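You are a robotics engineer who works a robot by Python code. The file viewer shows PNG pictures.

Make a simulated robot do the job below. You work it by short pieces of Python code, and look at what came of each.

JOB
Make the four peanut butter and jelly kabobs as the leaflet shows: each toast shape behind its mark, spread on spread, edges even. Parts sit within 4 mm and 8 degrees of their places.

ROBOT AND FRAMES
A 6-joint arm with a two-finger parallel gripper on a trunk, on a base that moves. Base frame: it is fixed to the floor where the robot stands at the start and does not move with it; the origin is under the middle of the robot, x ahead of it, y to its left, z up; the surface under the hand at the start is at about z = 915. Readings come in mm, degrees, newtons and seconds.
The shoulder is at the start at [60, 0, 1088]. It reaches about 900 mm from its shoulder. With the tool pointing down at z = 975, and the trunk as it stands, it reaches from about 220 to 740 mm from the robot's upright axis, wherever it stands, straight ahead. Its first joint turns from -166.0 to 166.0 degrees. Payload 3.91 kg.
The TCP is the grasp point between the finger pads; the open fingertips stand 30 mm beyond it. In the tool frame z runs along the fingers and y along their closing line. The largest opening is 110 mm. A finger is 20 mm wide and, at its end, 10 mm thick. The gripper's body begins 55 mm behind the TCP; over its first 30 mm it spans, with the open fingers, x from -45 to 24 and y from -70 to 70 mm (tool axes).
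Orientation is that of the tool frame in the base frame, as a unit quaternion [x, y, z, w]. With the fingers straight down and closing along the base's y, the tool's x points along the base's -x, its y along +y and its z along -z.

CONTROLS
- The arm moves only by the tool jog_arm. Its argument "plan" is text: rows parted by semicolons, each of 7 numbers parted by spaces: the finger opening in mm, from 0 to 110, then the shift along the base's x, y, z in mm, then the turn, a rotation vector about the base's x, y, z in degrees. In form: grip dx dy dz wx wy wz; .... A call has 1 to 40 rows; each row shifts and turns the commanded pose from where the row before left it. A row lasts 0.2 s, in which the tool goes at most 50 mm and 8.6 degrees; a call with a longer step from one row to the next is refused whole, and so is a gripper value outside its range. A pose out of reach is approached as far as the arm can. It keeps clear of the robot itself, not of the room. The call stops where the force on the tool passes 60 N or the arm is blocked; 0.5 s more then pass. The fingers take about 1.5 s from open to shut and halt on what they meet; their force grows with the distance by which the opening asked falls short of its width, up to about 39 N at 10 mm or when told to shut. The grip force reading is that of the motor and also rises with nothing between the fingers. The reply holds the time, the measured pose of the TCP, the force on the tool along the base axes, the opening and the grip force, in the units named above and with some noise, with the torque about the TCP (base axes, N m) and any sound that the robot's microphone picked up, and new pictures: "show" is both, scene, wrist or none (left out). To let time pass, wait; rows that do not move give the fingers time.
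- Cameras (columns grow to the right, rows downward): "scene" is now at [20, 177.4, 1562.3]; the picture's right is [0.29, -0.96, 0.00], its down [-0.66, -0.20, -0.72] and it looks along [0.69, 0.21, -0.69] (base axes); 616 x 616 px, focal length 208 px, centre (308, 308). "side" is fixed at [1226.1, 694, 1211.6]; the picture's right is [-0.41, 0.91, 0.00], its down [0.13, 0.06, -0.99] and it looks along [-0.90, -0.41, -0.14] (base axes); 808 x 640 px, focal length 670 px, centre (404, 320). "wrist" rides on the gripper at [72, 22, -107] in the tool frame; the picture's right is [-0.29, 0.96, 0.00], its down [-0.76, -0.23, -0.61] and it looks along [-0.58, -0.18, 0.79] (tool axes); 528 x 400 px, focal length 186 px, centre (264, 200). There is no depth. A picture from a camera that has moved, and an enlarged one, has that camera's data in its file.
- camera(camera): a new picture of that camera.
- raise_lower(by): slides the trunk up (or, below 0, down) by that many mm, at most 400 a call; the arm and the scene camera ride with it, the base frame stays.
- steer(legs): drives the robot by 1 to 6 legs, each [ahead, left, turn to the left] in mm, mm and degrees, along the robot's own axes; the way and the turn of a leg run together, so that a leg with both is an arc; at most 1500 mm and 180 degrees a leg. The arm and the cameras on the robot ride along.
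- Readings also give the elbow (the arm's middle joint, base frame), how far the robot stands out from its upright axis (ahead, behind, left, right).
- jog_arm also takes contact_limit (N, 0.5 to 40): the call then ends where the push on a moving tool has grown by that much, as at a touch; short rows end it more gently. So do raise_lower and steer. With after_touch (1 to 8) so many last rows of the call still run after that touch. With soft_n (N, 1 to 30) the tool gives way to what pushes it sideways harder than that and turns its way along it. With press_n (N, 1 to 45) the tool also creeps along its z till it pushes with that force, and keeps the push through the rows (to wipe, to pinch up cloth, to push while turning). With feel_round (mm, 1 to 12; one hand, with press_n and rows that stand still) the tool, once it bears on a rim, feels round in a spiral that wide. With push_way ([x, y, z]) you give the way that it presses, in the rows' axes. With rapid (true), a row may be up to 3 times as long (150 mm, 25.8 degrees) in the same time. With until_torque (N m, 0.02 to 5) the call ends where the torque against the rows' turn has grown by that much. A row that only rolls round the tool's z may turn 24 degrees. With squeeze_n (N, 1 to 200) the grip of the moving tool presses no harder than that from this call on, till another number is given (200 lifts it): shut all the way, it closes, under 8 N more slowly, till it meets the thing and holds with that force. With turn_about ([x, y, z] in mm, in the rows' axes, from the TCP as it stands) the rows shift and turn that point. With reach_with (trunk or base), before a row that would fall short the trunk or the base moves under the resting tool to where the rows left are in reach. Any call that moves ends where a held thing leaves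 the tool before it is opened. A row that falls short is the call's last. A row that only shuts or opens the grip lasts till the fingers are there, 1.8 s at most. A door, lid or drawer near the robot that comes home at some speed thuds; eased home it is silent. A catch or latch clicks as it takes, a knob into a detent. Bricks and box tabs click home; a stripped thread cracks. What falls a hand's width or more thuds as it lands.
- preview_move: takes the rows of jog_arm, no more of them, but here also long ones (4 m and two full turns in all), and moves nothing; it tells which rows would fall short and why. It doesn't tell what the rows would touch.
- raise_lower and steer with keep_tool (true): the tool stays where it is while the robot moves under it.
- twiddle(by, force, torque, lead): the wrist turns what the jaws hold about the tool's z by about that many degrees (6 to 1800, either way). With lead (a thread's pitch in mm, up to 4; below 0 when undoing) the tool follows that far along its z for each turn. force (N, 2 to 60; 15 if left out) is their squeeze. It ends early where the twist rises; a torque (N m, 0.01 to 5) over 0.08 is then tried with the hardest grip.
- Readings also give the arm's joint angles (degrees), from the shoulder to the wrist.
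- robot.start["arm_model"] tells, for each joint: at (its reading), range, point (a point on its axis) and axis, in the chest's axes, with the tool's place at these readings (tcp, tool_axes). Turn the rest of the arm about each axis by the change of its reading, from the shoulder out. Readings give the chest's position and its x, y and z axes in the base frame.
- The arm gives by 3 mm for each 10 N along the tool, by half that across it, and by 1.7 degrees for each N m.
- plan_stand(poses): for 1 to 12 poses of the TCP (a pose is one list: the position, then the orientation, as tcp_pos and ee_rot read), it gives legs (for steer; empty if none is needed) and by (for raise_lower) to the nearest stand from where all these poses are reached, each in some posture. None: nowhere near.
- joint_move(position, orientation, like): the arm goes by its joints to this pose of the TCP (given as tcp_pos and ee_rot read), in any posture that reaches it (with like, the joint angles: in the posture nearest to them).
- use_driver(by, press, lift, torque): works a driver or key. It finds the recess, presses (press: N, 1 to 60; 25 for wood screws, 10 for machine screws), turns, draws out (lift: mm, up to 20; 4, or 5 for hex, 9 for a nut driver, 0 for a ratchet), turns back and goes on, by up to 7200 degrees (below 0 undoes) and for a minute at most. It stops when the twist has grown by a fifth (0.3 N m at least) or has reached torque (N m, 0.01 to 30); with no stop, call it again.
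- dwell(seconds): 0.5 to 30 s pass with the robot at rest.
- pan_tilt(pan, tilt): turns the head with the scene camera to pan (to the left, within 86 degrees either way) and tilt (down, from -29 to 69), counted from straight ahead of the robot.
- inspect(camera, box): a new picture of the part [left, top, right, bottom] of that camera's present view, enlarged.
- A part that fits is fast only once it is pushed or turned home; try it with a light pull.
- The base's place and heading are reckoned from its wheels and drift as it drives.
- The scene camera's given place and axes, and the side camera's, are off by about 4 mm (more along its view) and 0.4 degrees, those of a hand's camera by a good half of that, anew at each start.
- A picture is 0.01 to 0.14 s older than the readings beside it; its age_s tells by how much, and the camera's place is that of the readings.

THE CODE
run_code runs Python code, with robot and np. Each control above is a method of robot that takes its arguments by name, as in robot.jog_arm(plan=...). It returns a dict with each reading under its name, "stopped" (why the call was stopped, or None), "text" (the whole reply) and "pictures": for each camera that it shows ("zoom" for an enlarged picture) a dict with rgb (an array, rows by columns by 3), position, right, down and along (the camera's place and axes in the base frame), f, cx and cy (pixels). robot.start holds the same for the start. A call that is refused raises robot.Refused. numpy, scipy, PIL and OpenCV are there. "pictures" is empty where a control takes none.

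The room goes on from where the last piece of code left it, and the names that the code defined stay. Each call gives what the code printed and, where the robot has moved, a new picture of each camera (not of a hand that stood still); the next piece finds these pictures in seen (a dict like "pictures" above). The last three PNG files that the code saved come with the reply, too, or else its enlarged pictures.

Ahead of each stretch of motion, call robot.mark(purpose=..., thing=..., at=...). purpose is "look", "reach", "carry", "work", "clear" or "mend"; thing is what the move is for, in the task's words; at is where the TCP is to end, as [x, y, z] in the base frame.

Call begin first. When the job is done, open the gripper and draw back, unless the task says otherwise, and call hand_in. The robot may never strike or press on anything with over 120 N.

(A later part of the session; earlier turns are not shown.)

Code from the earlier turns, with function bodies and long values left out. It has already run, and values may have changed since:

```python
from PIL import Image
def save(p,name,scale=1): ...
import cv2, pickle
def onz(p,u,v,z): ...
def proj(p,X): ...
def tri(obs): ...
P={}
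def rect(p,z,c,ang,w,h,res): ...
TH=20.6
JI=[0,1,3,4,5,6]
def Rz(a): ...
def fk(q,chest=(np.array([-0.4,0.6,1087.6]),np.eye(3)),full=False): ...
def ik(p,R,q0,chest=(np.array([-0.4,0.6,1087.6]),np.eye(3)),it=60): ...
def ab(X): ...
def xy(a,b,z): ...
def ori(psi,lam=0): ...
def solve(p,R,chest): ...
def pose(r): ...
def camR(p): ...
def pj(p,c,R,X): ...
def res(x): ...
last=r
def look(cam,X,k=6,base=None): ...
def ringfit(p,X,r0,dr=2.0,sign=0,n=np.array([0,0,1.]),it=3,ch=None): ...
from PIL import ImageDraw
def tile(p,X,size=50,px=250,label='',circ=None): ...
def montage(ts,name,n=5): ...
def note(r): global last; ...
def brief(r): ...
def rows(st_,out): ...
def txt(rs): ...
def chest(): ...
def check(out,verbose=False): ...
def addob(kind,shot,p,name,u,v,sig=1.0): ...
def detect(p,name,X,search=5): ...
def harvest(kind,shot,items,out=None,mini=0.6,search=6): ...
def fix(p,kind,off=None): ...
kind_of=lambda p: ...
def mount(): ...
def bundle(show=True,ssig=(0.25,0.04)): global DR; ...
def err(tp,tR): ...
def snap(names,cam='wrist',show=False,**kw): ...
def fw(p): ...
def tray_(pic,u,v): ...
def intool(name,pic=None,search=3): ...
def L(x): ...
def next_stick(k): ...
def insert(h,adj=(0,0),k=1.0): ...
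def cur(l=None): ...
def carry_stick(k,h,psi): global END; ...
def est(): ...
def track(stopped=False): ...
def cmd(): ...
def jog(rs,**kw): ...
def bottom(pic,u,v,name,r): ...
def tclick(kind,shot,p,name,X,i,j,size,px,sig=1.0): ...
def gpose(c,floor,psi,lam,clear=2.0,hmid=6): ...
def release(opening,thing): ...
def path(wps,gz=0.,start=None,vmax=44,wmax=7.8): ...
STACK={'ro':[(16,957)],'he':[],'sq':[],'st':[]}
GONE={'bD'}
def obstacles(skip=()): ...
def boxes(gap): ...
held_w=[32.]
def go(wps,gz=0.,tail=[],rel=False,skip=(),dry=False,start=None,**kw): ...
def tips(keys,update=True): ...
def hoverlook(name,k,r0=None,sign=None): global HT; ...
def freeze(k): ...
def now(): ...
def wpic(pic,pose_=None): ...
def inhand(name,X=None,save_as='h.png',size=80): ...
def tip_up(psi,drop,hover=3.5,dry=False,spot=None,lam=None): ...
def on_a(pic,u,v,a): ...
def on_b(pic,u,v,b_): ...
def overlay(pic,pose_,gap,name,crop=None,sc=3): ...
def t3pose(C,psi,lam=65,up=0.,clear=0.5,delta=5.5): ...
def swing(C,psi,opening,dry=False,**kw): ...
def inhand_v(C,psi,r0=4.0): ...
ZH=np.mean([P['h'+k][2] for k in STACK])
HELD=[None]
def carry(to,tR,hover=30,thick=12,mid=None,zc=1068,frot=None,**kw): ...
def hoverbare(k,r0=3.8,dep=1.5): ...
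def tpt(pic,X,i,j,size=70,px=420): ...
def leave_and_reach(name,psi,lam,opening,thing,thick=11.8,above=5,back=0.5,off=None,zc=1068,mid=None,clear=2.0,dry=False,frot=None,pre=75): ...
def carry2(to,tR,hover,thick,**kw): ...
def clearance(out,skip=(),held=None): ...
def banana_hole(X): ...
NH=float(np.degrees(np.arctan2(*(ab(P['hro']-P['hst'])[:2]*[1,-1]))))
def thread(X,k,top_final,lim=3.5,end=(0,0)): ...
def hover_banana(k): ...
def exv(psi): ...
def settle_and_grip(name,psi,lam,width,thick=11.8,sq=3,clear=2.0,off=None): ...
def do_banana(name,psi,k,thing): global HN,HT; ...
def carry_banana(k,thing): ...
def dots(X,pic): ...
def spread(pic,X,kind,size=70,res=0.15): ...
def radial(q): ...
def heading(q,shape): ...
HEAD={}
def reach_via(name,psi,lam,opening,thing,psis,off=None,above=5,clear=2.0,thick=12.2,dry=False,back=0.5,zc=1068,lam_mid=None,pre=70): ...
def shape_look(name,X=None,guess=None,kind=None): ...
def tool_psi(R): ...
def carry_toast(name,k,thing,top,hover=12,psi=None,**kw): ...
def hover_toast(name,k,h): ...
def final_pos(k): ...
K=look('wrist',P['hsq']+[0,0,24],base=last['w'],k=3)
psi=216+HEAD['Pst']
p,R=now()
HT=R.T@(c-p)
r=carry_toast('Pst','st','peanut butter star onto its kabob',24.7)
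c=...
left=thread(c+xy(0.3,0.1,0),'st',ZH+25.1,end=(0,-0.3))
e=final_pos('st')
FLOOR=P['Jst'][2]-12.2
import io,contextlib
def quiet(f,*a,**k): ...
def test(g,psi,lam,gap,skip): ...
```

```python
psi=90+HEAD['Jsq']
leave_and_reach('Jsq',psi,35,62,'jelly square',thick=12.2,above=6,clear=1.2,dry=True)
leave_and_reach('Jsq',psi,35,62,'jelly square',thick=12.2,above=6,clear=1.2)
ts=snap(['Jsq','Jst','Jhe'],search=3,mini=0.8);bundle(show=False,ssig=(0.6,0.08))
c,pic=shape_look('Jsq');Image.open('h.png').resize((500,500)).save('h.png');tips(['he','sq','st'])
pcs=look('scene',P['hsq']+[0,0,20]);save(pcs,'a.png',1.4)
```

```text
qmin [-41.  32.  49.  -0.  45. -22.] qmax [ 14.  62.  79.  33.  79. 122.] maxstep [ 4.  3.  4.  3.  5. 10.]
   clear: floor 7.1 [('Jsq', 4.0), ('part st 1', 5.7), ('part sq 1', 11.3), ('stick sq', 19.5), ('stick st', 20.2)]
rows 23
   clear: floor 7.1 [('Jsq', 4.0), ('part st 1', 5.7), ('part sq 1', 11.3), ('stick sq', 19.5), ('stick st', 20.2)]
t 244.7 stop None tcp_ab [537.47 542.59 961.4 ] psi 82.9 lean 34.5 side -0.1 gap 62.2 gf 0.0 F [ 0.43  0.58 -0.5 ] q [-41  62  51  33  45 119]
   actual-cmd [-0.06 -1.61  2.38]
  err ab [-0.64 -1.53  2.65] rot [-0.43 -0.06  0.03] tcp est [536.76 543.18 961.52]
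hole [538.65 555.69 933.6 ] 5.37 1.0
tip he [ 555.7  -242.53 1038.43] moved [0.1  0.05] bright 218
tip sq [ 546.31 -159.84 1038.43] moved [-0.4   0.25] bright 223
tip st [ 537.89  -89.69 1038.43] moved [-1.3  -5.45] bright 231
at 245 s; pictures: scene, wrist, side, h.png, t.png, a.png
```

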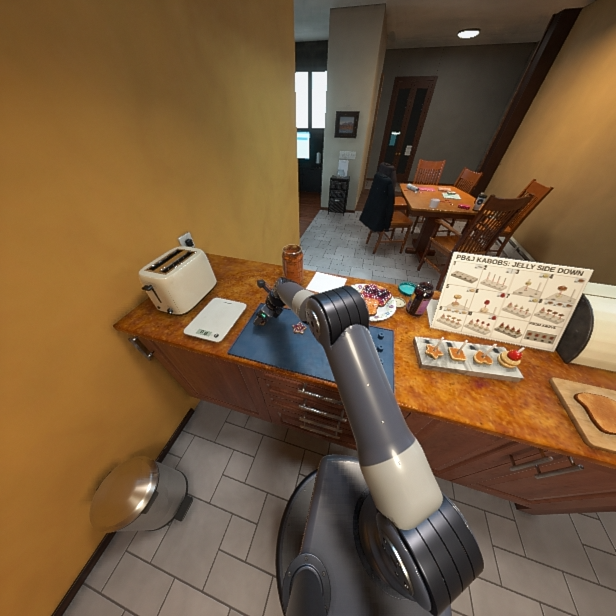

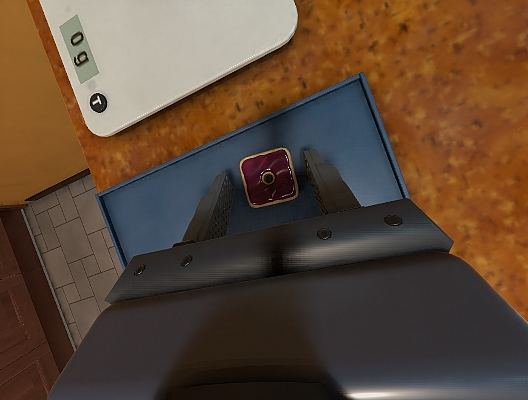

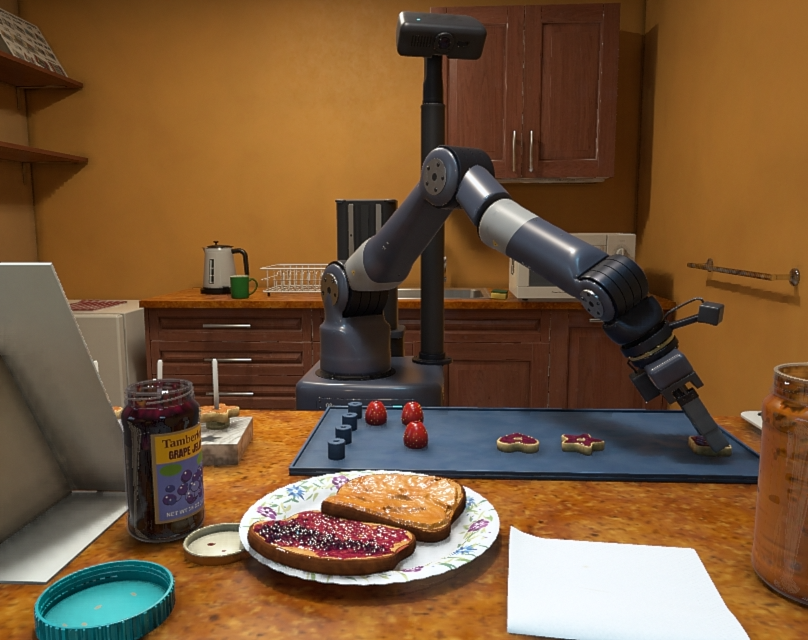

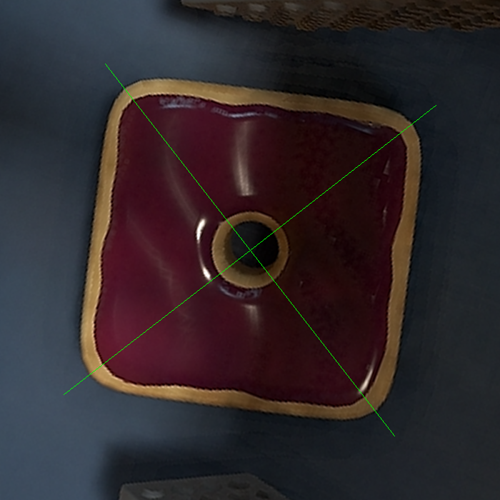

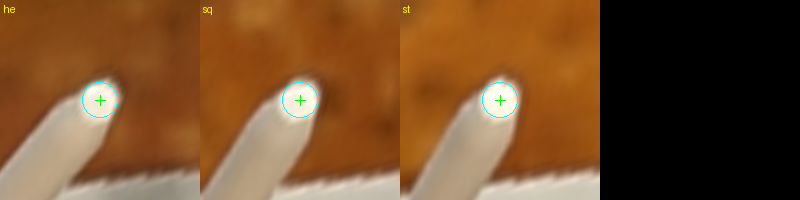

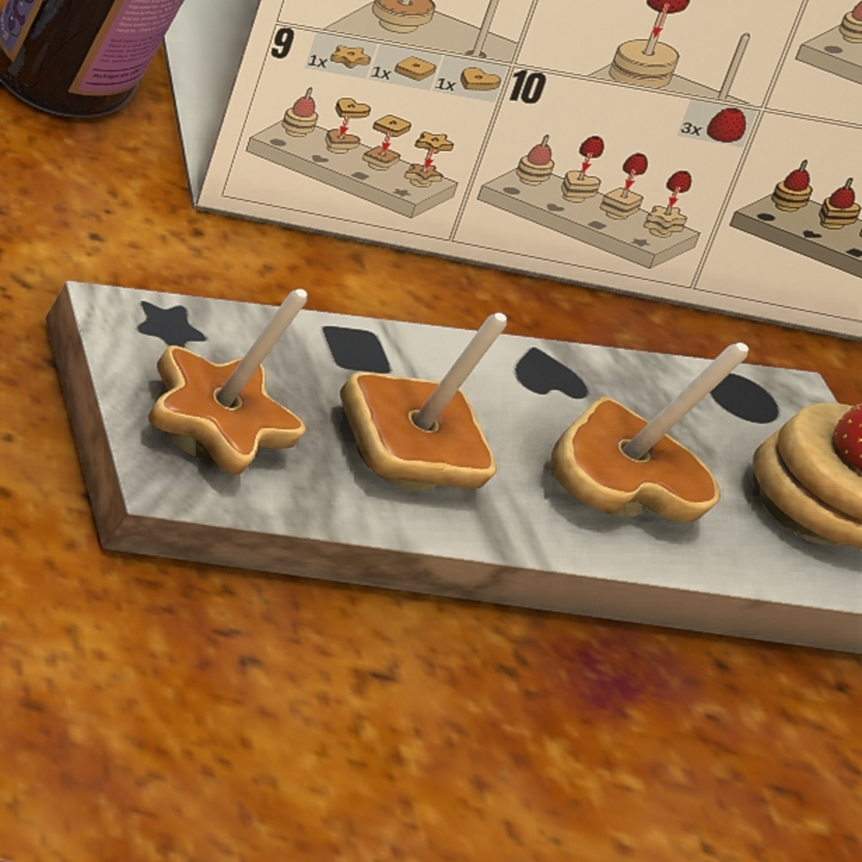

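```python
ZH=np.mean([P['h'+k][2] for k in STACK]);print('ZH',ZH)
def stack_tile(pic,k,z,px=400,size=80):
    X=P['h'+k]+[0,0,z];im=Image.fromarray(tile(pic,X,size,px,k));d=ImageDraw.Draw(im);n={'st':5,'sq':4,'he':2,'ro':4}[k]
    for i in range(n):
        a=np.radians(180+NH+360*i/n+(45 if k=='sq' else 0));d.line([(px/2,px/2),(px/2-px*.48*np.sin(a),px/2-px*.48*np.cos(a))],fill=(0,255,0))
    return np.array(im)
montage([stack_tile(fix(pcs,'c'),k,24.7) for k in('st','sq','he')],'s.png',3)
HEAD['Jsq']=-6.3;psi=90+HEAD['Jsq']
settle_and_grip('Jsq',psi,35,44.5,thick=12.2,sq=3,clear=1.2)
pic=wpic(look('wrist',P['Jsq'],base=last['w'],k=4));c,rr,rms,inl=detect(pic,'Jsq',P['Jsq'],3)
p,R=now();HT=R.T@(c-p);HN=R.T@np.array([0,0,1.]);print(HT,'corner',(p+R@[-10,0,30])[2]-(P['Jsq'][2]-12.2));GONE.add('Jsq');freeze('Jsq')
CT=HT-6.1*HN;CT[1]=0;SPOT=xy(436,335,FLOOR)
assert 36<last['finger_gap']<45
HELD[0]=(CT,HN,31,6)
tp,tR=tip_up(97,22.2,dry=True)
robot.mark(purpose='carry',thing='jelly square, stood on edge to turn it over',at=L(tp-[0,0,3.5]))
tp,tR=tip_up(97,22.2,hover=4)
p,R=now();Cw=p+R@CT;print('centre',ab(Cw),'normal',ab(R@HN))
def draw_standing(pic,C,psi,outline,name,crop=110,sc=4):
    n=exv(psi);e=np.cross(n,[0,0,1.]);u,v=proj(pic,C);box=(int(u)-int(crop*1.3),int(v)-crop-20,int(u)+int(crop*1.3),int(v)+crop+20)
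    im=Image.fromarray(pic['rgb'].astype(np.uint8)).crop(box).resize(((box[2]-box[0])*sc,(box[3]-box[1])*sc),Image.LANCZOS);d=ImageDraw.Draw(im)
    for s,col in((6.1,(255,0,0)),(-6.1,(0,255,0))):
        X=C+s*n+outline[:,:1]*np.array([0,0,1.])+outline[:,1:]*e;d.line([tuple(x) for x in (proj(pic,X)-box[:2])*sc],fill=col)
    im.save(name)
SQ=np.array([[1,1],[1,-1],[-1,-1],[-1,1],[1,1]])*22.2
b=fix(look('side',Cw),'s');draw_standing(b,Cw,97,SQ,'b.png',sc=3)
```

```text
ZH 945.8538780723293
correction [ 0.41  0.87 -8.62] 5.36 1.0
t 246.5 stop None tcp_ab [537.1  544.44 951.2 ] psi 83.4 lean 35.2 side -0.0 gap 42.3 gf 1.5 F [-0.35 -1.79  3.1 ] q [-41  63  51  34  44 117]
   actual-cmd [-0.58  0.5   0.71]
[-2.19  0.39 20.47] corner -0.08930313649955224
qmin [-55.  57.  44. -35.  46. 118.] qmax [-41.  66.  52.  33. 106. 142.] maxstep [1. 2. 2. 9. 6. 6.]
   clear: floor 8.0 [('held/Jst', 36.0), ('Jst', 41.6), ('held/Jhe', 47.8), ('Jhe', 49.0), ('held/sB', 145.8)]
rows 16
   clear: floor 8.0 [('held/Jst', 36.2), ('Jst', 41.9), ('held/Jhe', 47.9), ('Jhe', 49.1), ('held/sB', 145.8)]
t 250.1 stop None tcp_ab [433.63 358.98 957.  ] psi 97.1 lean -54.8 side -0.0 gap 39.5 gf 3.0 F [0. 0. 0.] q [-55  66  52 -35 105 142]
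   actual-cmd [ 0.21  0.85 -0.45]
  err ab [-0.08  1.98 -0.22] rot [0.04 0.06 0.23] tcp est [432.98 360.89 957.4 ]
centre [436.32 336.04 947.19] normal [-0.13  0.99  0.  ]
at 250 s; pictures: scene, wrist, side, s.png, b.png
```

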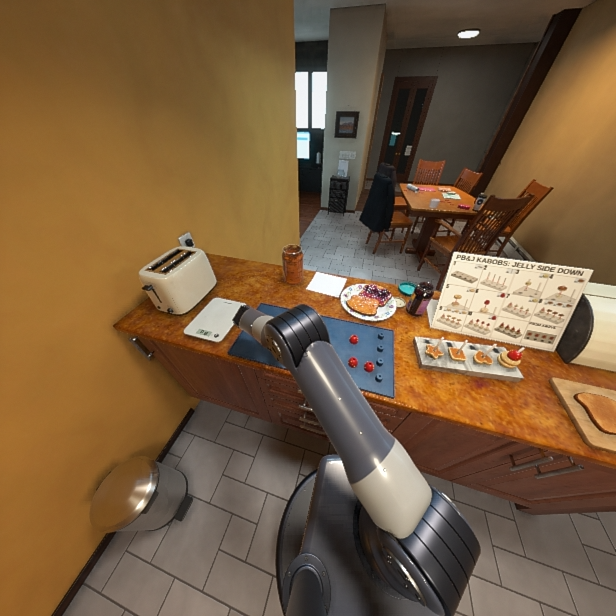

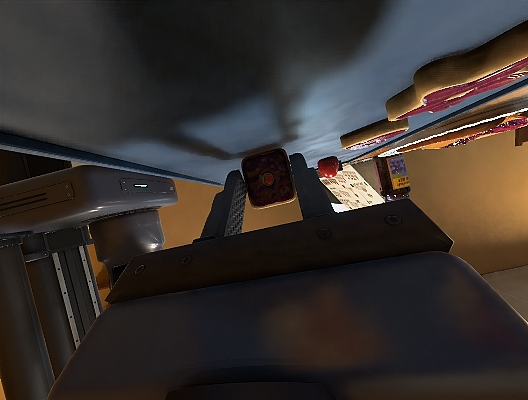

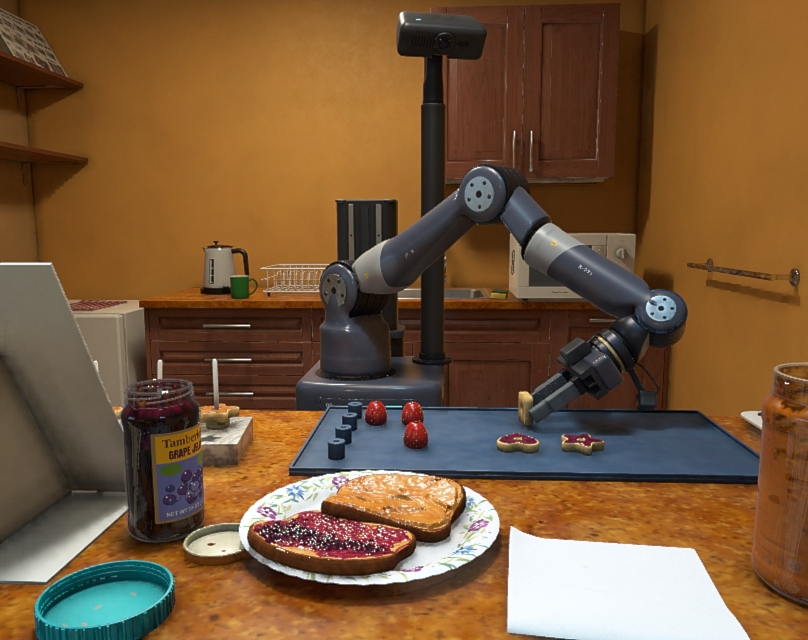

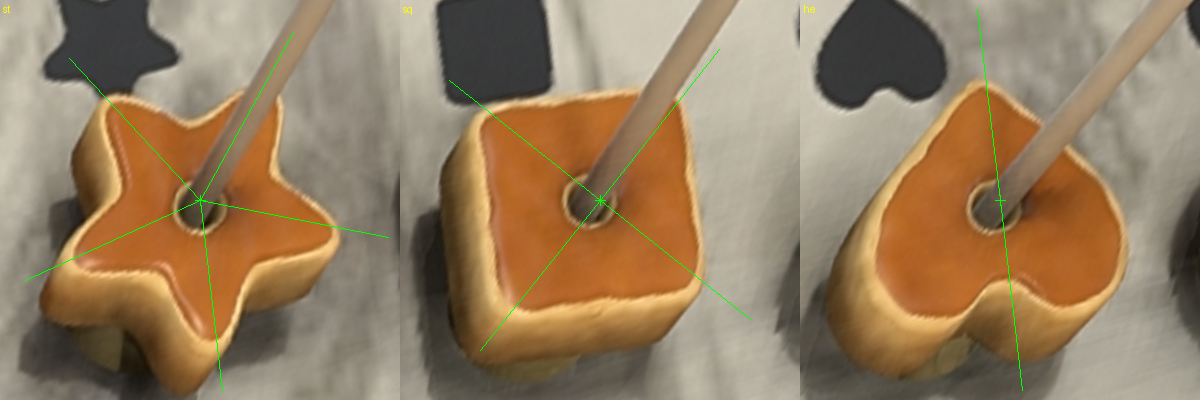

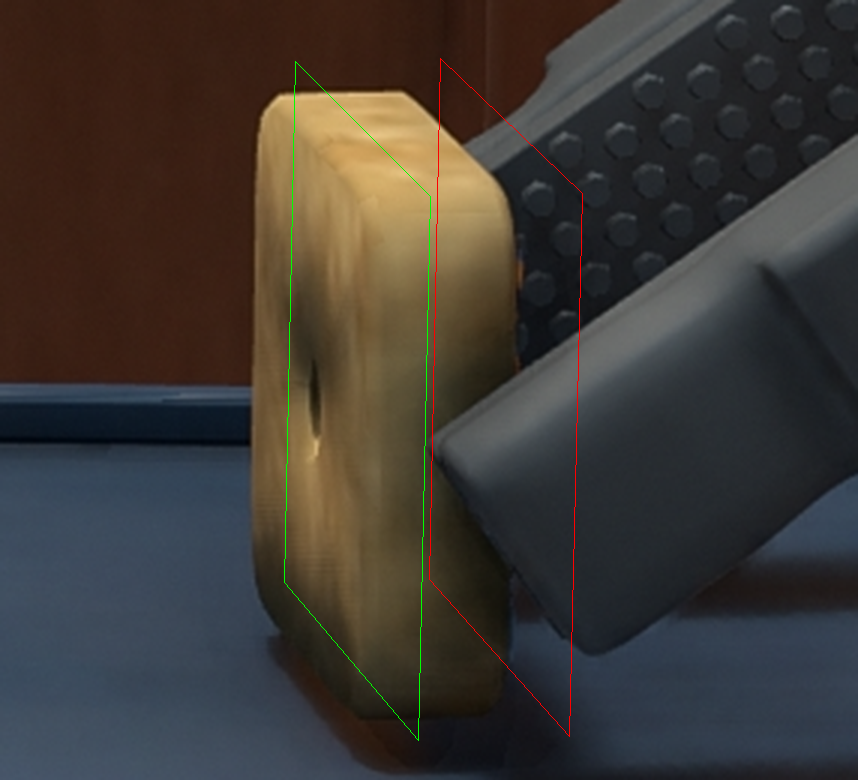

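```python
jog([[0,0,0,-1.8,0,0,0],[0,0,0,-1.5,0,0,0],[0,0,0,0,0,0,0],[56,0,0,0,0,0,0]])
HELD[0]=None
psi=97;C=xy(436.3,332,FLOOR+22.2)
b=fix(look('side',C),'s');draw_standing(b,C,psi,SQ,'b.png',sc=3)
def jelly_hole_v(C,psi):
    n=exv(psi);X=C+6.1*n;pic=wpic(look('wrist',X,base=last['w'],k=4));c=X
    for dr in (3,1.2): c,rr,rms,inl=ringfit(pic,c,5.35,dr,-1,n=n,ch=[.3,1,0])
    print('jelly hole',ab(c),rr,inl,'-> centre',ab(c-6.1*n));save(pic,'k.png');return c-6.1*n,rr,inl
jelly_hole_v(C,psi)
```

```text
t 251.1 stop None tcp_ab [433.22 359.89 952.6 ] psi 97.1 lean -55.0 side -0.0 gap 55.7 gf 0.0 F [ 0.49 -0.4   0.3 ] q [-55  67  52 -35 105 142]
   ['mean force: [-0.23, -0.02, 0.56]']
   actual-cmd [-0.07  1.06 -1.07]
jelly hole [436.45 338.16 943.64] 5.25 1.0 -> centre [437.2  332.11 943.64]
at 251 s; pictures: scene, wrist, side, b.png, k.png
```

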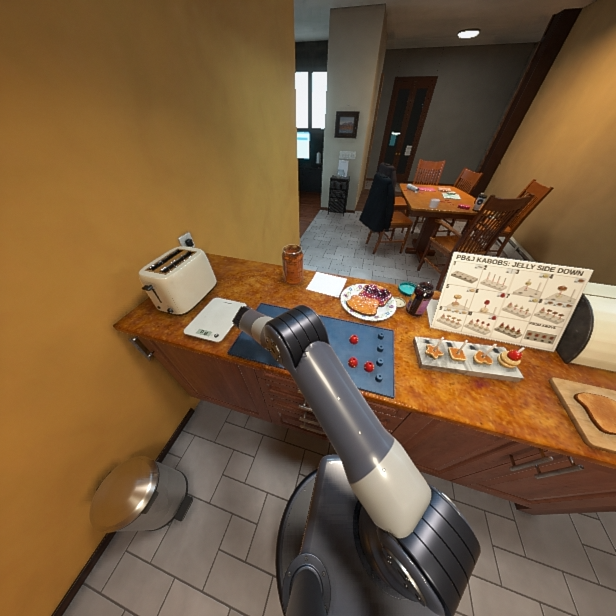

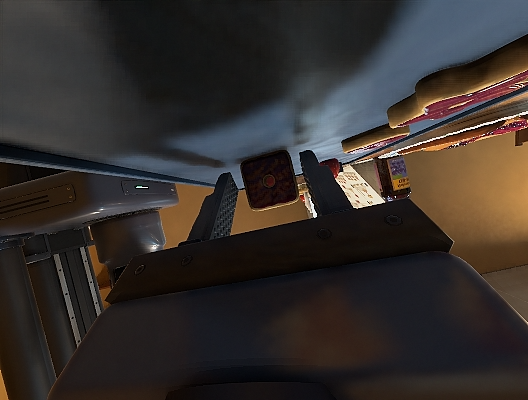

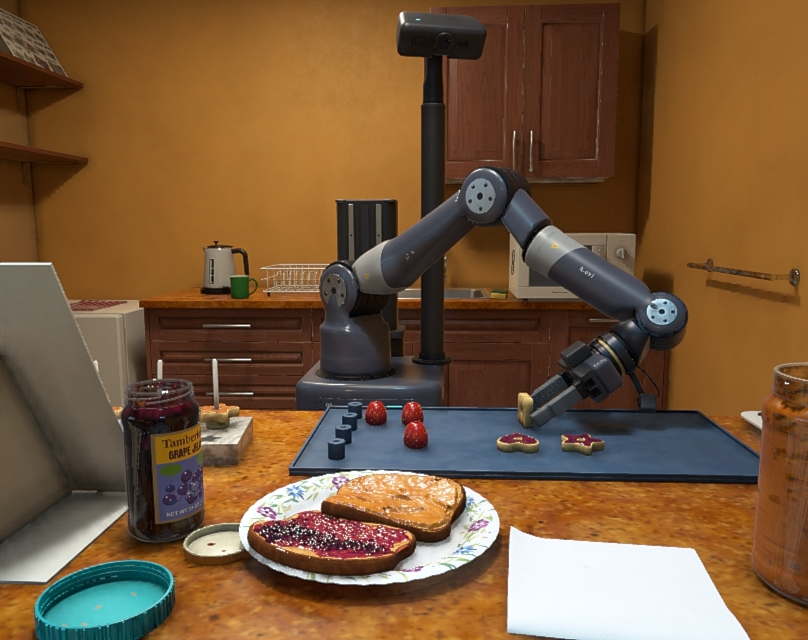

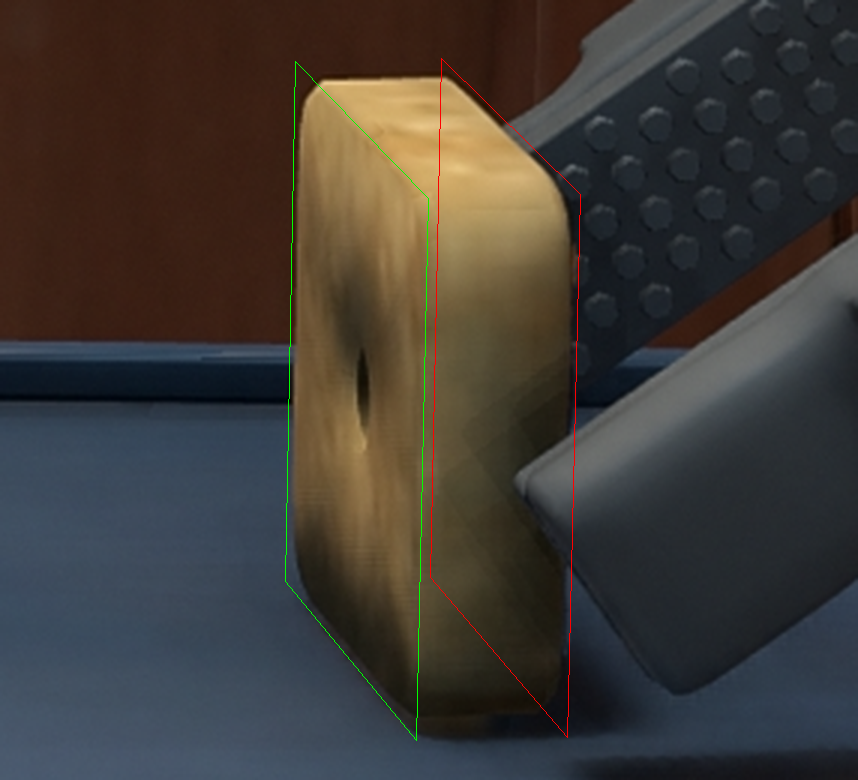

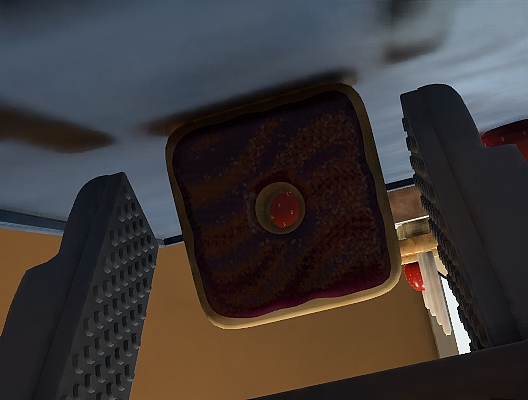

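```python
CS_=xy(437.1,331.8,943.6)
def swing(C,psi,opening,dry=False,arc=6,**kw):
    tp,tR=t3pose(C,psi,**kw);gz=24;p,R=cmd();g0=p+gz*R[:,2];G=tp+gz*tR[:,2];l0=np.degrees(np.arcsin(R[2,0]));l1=kw.get('lam',65)
    r=go([dict(g=(g0+G)/2+[0,0,arc],R=ori(psi,(l0+l1)/2),grip=opening,w=8.2,b=30),dict(g=G,R=tR,grip=opening,w=8.2)],gz=gz,dry=dry)
    if not dry: err(tp,tR)
    return tp,tR
tp,tR=swing(CS_,97,58,dry=True,clear=-1)
robot.mark(purpose='reach',thing='jelly square, from its bare side',at=L(tp))
tp,tR=swing(CS_,97,58,clear=-1)
ts=snap(['Jst','Jhe'],search=4,mini=0.75);bundle(show=False,ssig=(0.6,0.08))
p,R=now();print('off',ab(p-tp))
b=fix(look('side',CS_),'s');draw_standing(b,CS_,97,SQ,'b.png',sc=2)
K=look('wrist',CS_,base=last['w'],k=3.5);save(K,'k.png')
```

```text
qmin [-55.  38.  54. -33.  46.  34.] qmax [-13.  65.  98.  81. 102. 142.] maxstep [ 4.  4.  5. 12.  7. 13.]
   clear: floor 7.7 [('sB', 14.9), ('Jhe', 28.3), ('sA', 37.1), ('sC', 39.0), ('Jst', 42.2)]
rows 17
   clear: floor 7.7 [('sB', 14.9), ('Jhe', 28.3), ('sA', 37.1), ('sC', 39.0), ('Jst', 42.2)]
t 255.5 stop None tcp_ab [440.44 308.88 951.6 ] psi 96.6 lean 65.0 side 0.2 gap 57.7 gf 0.1 F [-0.02  0.22 -0.2 ] q [-13  51  98  81  66  34]
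   actual-cmd [ 0.58  1.17 -0.73]
  err ab [ 1.07  1.36 -0.21] rot [ 0.09 -0.34 -0.31] tcp est [441.16 308.83 952.5 ]
off [ 0.86  1.82 -0.53]
at 256 s; pictures: scene, wrist, side, b.png, k.png
```

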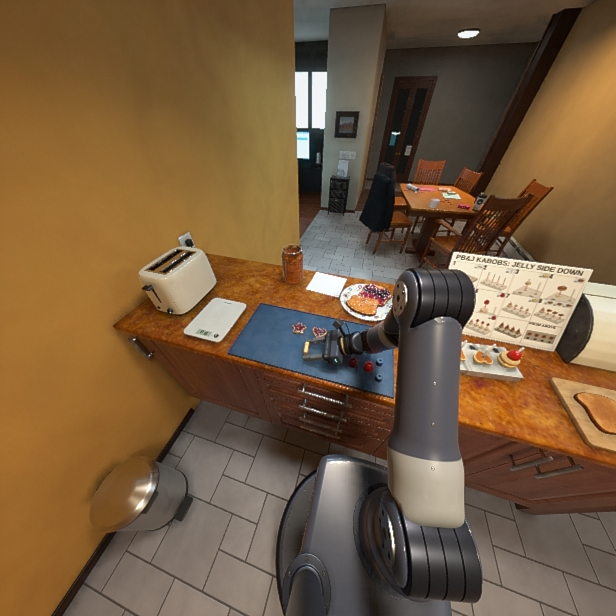

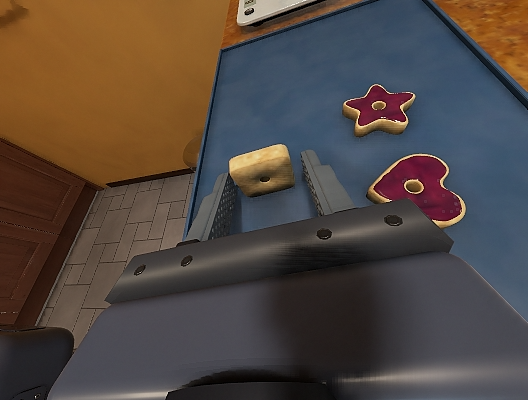

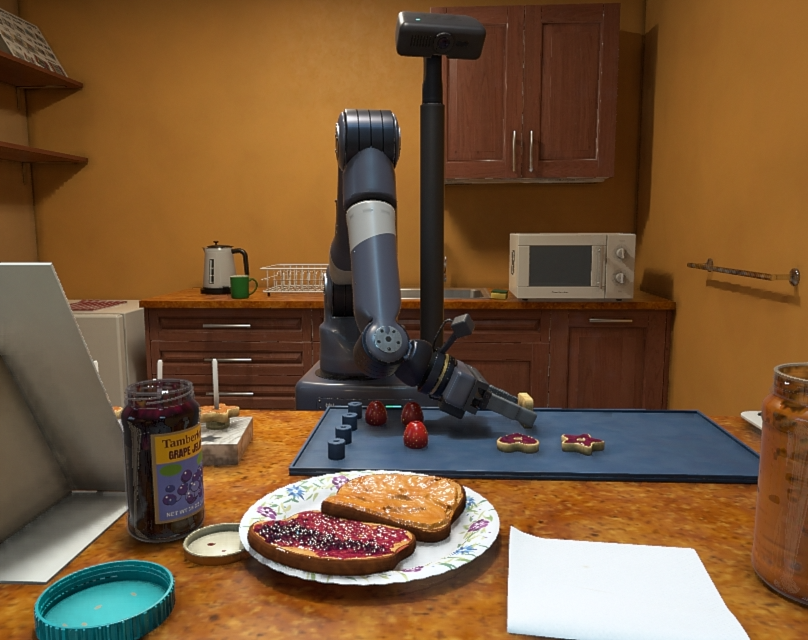

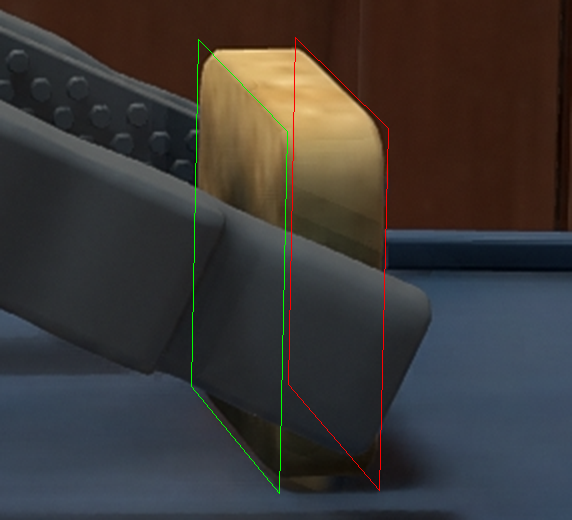

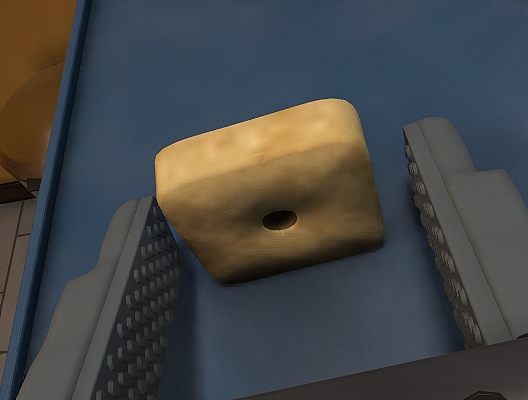

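```python
def grip_standing(C,psi,tp,width):
    global HT,HN
    p,R=now();d=(tp-p)*0.85;d[2]=0;held_w[0]=width
    jog([[width+7,*d,0,0,0],[0,0,0,0,0,0,0]],squeeze_n=2.5)
    p,R=now();n=exv(psi);HT=R.T@(C-6.1*n-p);HT[1]=0.3;HN=R.T@(-n);HN[1]=0;HN/=np.linalg.norm(HN)
    print('HT',HT,'corner beyond jelly face',(p+R@[10,0,30]-C)@n-6.1)
grip_standing(CS_,97,tp,44.5)
assert 36<last['finger_gap']<45
r=carry_toast('Jsq','sq','jelly square, jelly down, onto its kabob',37.4,hover=15,frot=0.85)
def hover_jelly(k):
    p,R=now();X=p+R@HT;pic=wpic(look('wrist',X-[0,0,8],base=last['w'],k=3.5));fc=fix(look('scene',X-[0,0,10]),'c');fs=fix(look('side',X-[0,0,10]),'s')
    out=[]
    for f in (pic,fc):
        im=cv2.GaussianBlur(rect(f,X[2],X,TH,30,30,0.1).astype(np.float32).sum(2),(0,0),2);yy,xx=np.mgrid[-50:51,-50:51];rr=np.hypot(xx,yy)
        ker=(rr<30)/(rr<30).sum()-((rr>42)&(rr<50))/((rr>42)&(rr<50)).sum();s=cv2.filter2D(np.log(im+10),-1,ker.astype(np.float32));yy,xx=np.mgrid[:300,:300];s[np.hypot(xx-150,yy-150)>95]=9
        i,j=np.unravel_index(s.argmin(),s.shape);c=X+xy((149.5-i)*.1,(149.5-j)*.1,0);c,r_,rms,inl=ringfit(f,c,3.7,1.0,1);out.append(c);print('  ring',ab(c-X),r_,inl)
    Xh,e=tri([(pic,*proj(pic,out[0])),(fc,*proj(fc,out[1]))]);print('hole',ab(Xh),e,'rel model',ab(Xh-X),'tip-hole',ab(P['t'+k]-Xh))
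    im=Image.fromarray(tile(pic,out[0],70,420,'hole',3.8));d=ImageDraw.Draw(im);n={'st':5,'sq':4,'he':2}[k]
    for i in range(n):
        a=np.radians(180+NH+360*i/n+(45 if n==4 else 0));d.line([(210,210),(210-200*np.sin(a),210-200*np.cos(a))],fill=(0,255,0))
    u,v=proj(fs,X-[0,0,14]);sd=np.array(Image.fromarray(fs['rgb'].astype(np.uint8)).crop((int(u)-140,int(v)-140,int(u)+140,int(v)+140)).resize((420,420),Image.LANCZOS))
    montage([np.array(im),tile(fc,out[1],70,420,'scene hole',3.8),tile(fc,P['t'+k],70,420,'scene tip',1.75),sd],'m.png',4)
    return Xh,X,out
if not r['stopped']: Xh,X,out=hover_jelly('sq')
```

```text
t 256.8 stop None tcp_ab [440.98 307.19 952.8 ] psi 96.6 lean 65.0 side -0.1 gap 43.1 gf 2.5 F [-0.61 -0.2   0.3 ] q [-13  50  98  81  66  34]
   actual-cmd [0.68 0.91 0.27]
HT [-0.83  0.3  20.94] corner beyond jelly face 0.5965043494910081
   clear: floor 23.0 [('held/stick sq', 15.0), ('held/stick st', 20.0), ('stick sq', 23.2), ('stick st', 26.0), ('sB', 27.0)]
t 261.5 stop None tcp_ab [ 537.84 -162.42 1083.8 ] psi -173.4 lean -24.9 side -0.1 gap 39.2 gf 2.5 F [-0.28 -0.75 -0.4 ] q [ 27  27  85  18  48 -44]
   actual-cmd [ 0.77 -1.4   0.12]
  err ab [ 0.72 -1.26 -0.22] rot [-0.13  0.18 -0.04] tcp est [ 537.51 -162.53 1083.82]
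  ring [-1.38 -7.5   0.  ] 2.97 0.51
  ring [ 5.74 -0.36  0.  ] 4.47 0.49
hole [ 566.63 -171.18 1051.26] [0.75, 0.75] rel model [ 19.48 -10.07 -13.91] tip-hole [-20.32  11.33 -12.83]
at 262 s; pictures: scene, wrist, side, m.png
```

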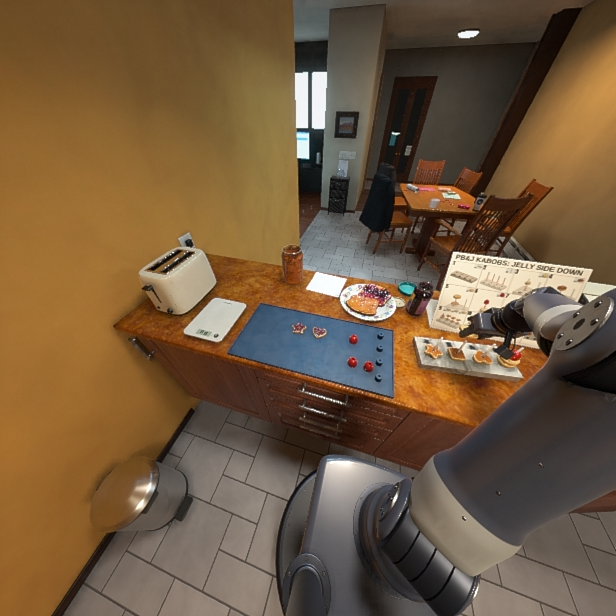

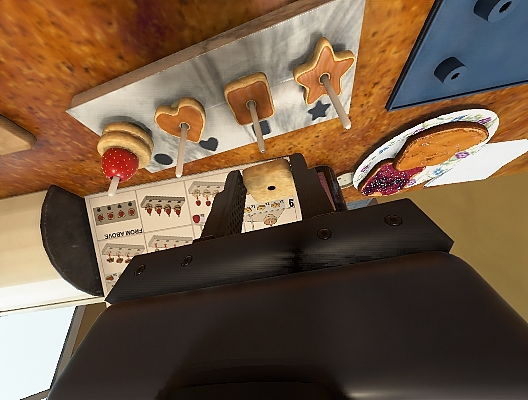

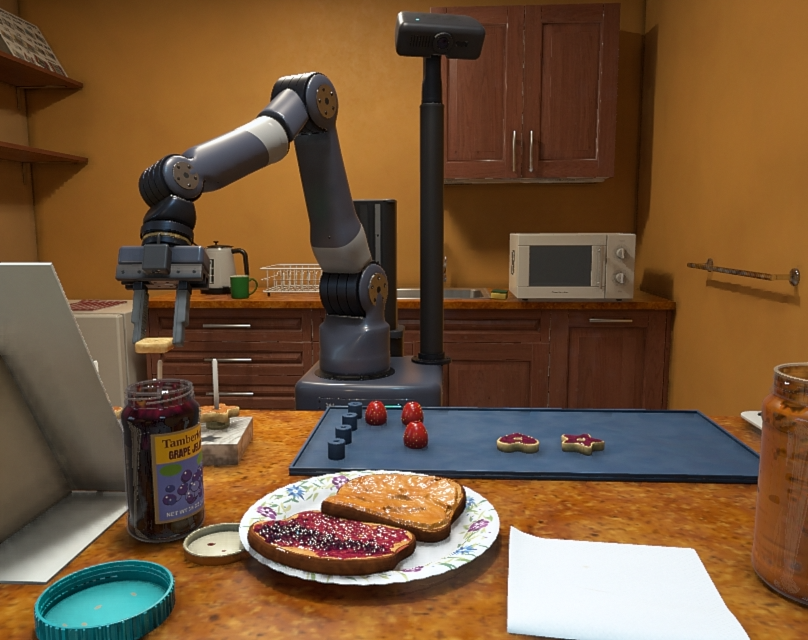

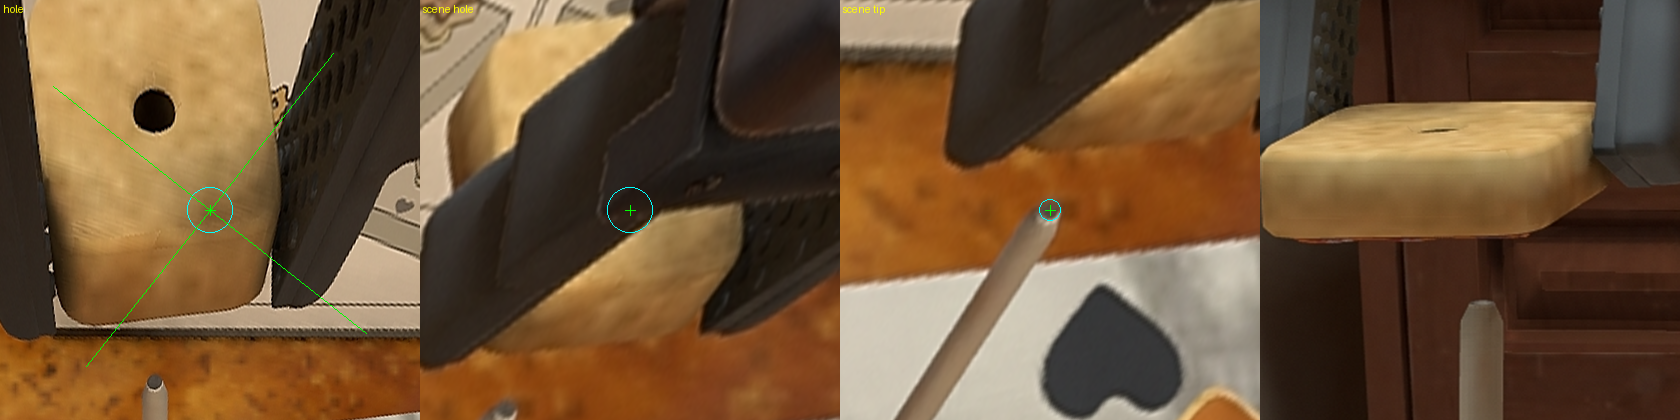

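```python
p,R=now();X=p+R@HT+xy(15,1.5,0)
raw=look('wrist',X-[0,0,6],base=last['w'],k=3.5);pic=wpic(raw);fs=fix(look('side',X-[0,0,10]),'s')
c,r_,rms,inl=ringfit(pic,X,3.7,2.0,1);print(ab(c),r_,inl)
print(robot.camera(camera='wrist')['text'])
save(pic,'k.png',2);save(fs,'b.png',1.5)
print('proj side',proj(fs,c)*1.5,'tip',proj(fs,P['tsq'])*1.5)
```

```text
[ 562.22 -159.32 1065.17] 3.57 1.0
taken
proj side [634.57 415.75] tip [686.99 577.12]
at 262 s; pictures: k.png, b.png
```

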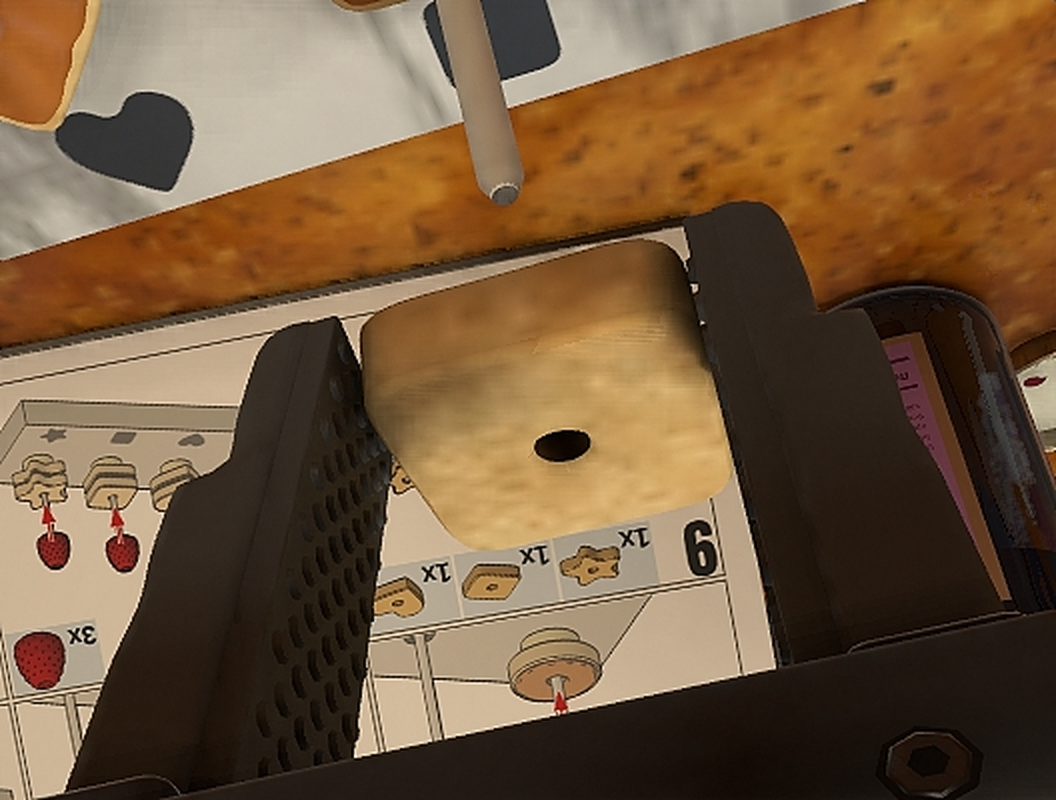

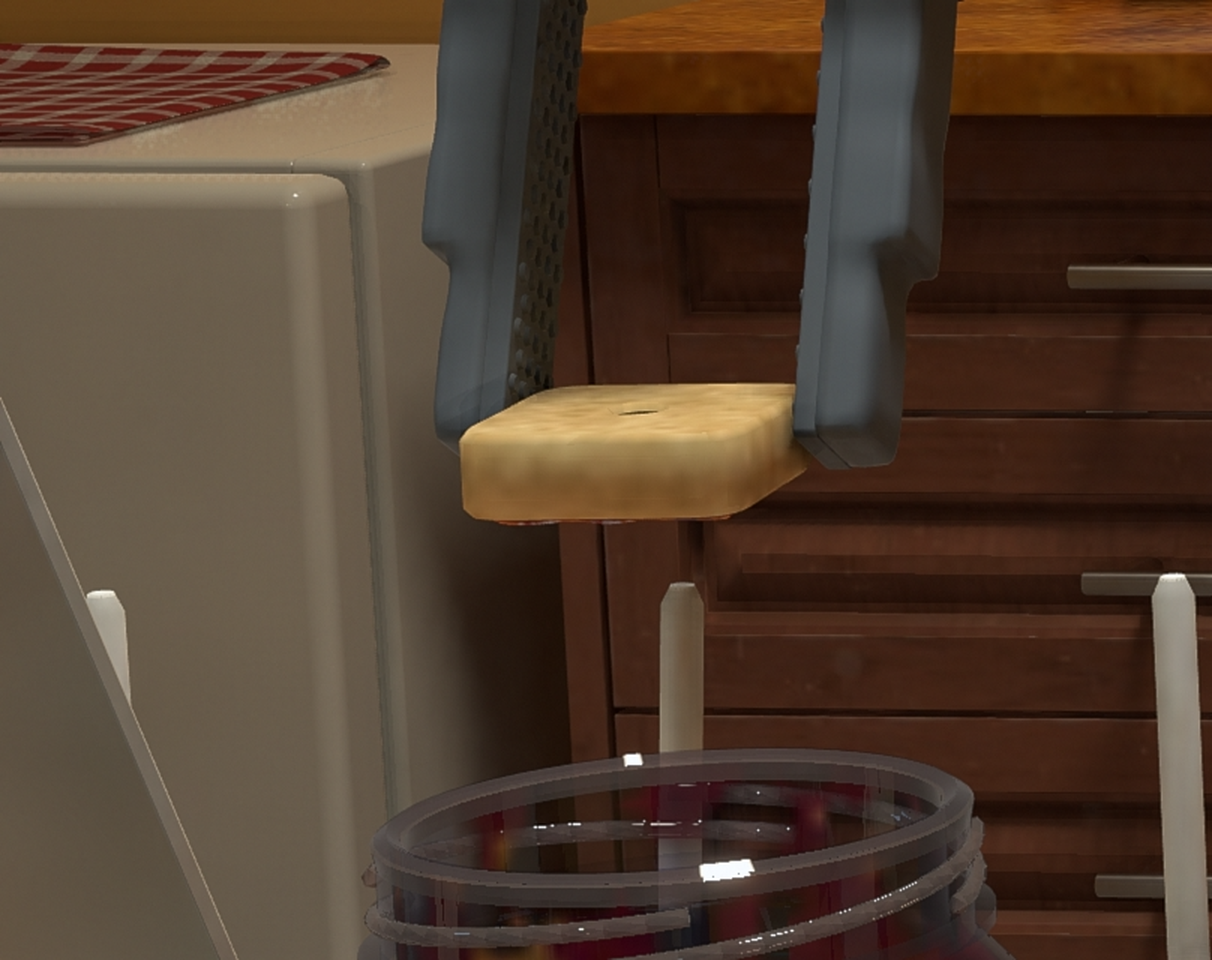

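```python
Xh,e=tri([(pic,*proj(pic,c)),(fs,638/1.5,412/1.5)]);print('hole',ab(Xh),e)
fc=fix(look('scene',P['tsq']),'c')
T,e=tri([(pic,505/2,194/2),(fs,682/1.5,586/1.5)]);print('tip',ab(T),e,'scene ray at that height',ab(onz(fc,*proj(fc,P['tsq']),T[2])))
for k in STACK:
    if k!='sq': P['t'+k]=onz(fc,*proj(fc,P['t'+k]),ZH+91.5)
P['tsq']=T
p,R=now();HT=R.T@(Xh-p);print('HT',HT)
d=T+[0,0,17.5]-Xh;print(ab(d))
jog([[0,*(d*[.25,.25,.1]),0,0,0],[0,*(d*[.45,.45,.3]),0,0,0],[0,*(d*[.3,.3,.6]),0,0,0]])
p,R=now();X=p+R@HT;pic=wpic(look('wrist',X-[0,0,6],base=last['w'],k=3.5));c,r_,rms,inl=ringfit(pic,X,3.7,2.5,1);print('creep',ab(c-X),r_,inl,'tip-hole',ab(T-c))
fs=fix(look('side',X-[0,0,10]),'s');u,v=proj(fs,c);im=Image.fromarray(fs['rgb'].astype(np.uint8)).crop((int(u)-160,int(v)-100,int(u)+160,int(v)+160)).resize((640,520),Image.LANCZOS);d=ImageDraw.Draw(im)
for Y in (c,T):
    a_,b_=(proj(fs,Y)-[int(u)-160,int(v)-100])*2;d.ellipse([a_-3,b_-3,a_+3,b_+3],outline=(0,255,0))
im.save('b.png')
```

```text
hole [ 561.41 -159.23 1065.62] [0.09, 0.09]
tip [ 546.64 -160.68 1037.21] [0.15, 0.15] scene ray at that height [ 547.52 -160.7  1037.21]
HT [-14.06   0.52  26.59]
[-14.78  -1.45 -10.91]
t 262.5 stop None tcp_ab [ 521.52 -163.23 1072.7 ] psi -173.4 lean -24.9 side -0.1 gap 39.2 gf 2.6 F [0.02 0.63 0.3 ] q [ 28  26  88  20  46 -47]
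   actual-cmd [ 0.08 -0.83  0.25]
creep [ 0.14 -0.05  0.  ] 3.52 1.0 tip-hole [  0.34  -0.47 -17.5 ]
at 263 s; pictures: scene, wrist, side, b.png
```

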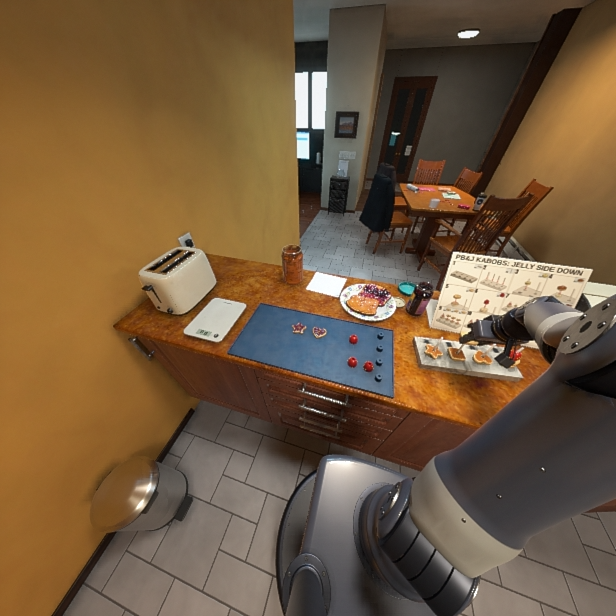

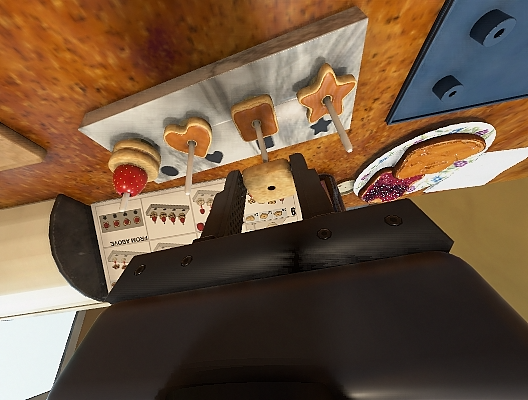

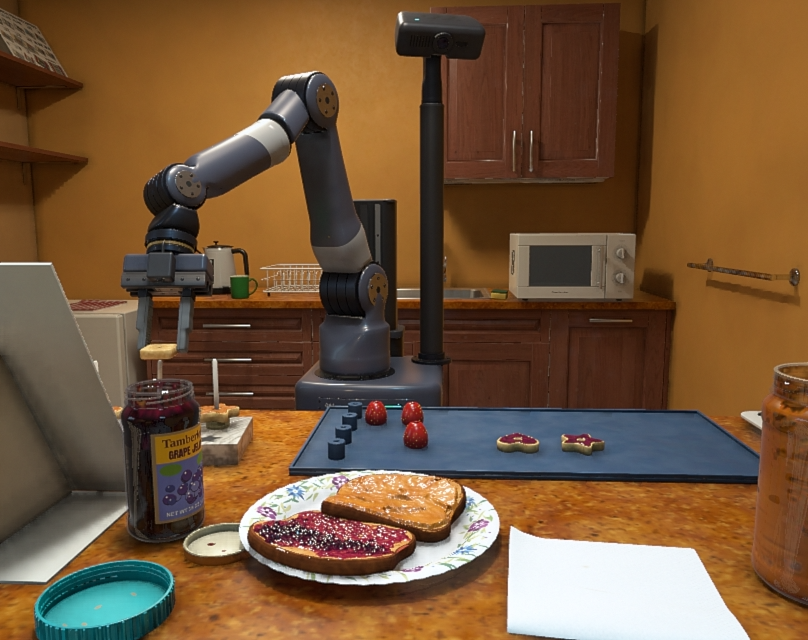

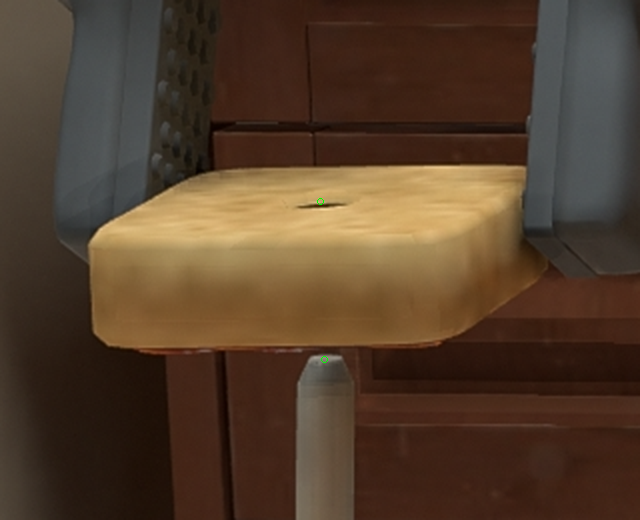

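```python
print(c, P['tsq'], HT)
left=thread(c,'sq',ZH+38.6,end=(0,-0.3))
print(left)
final_pos('sq')
```

```text
[ 567.74   42.24 1054.71] [ 568.22   41.93 1037.21] [-14.06   0.52  26.59]
t 266.0 stop None tcp_ab [ 523.72 -170.15 1002.4 ] psi -173.5 lean -24.9 side -0.2 gap 39.2 gf 2.8 F [-1.01  0.16  0.2 ] q [ 29  34  92  25  36 -54]
   actual-cmd [ 0.33 -0.37  0.18]
left to go -0.033808976573368454
-0.033808976573368454
hole rel. to axis [ 0.23  0.07 38.66]
at 266 s; pictures: scene, wrist, side
```

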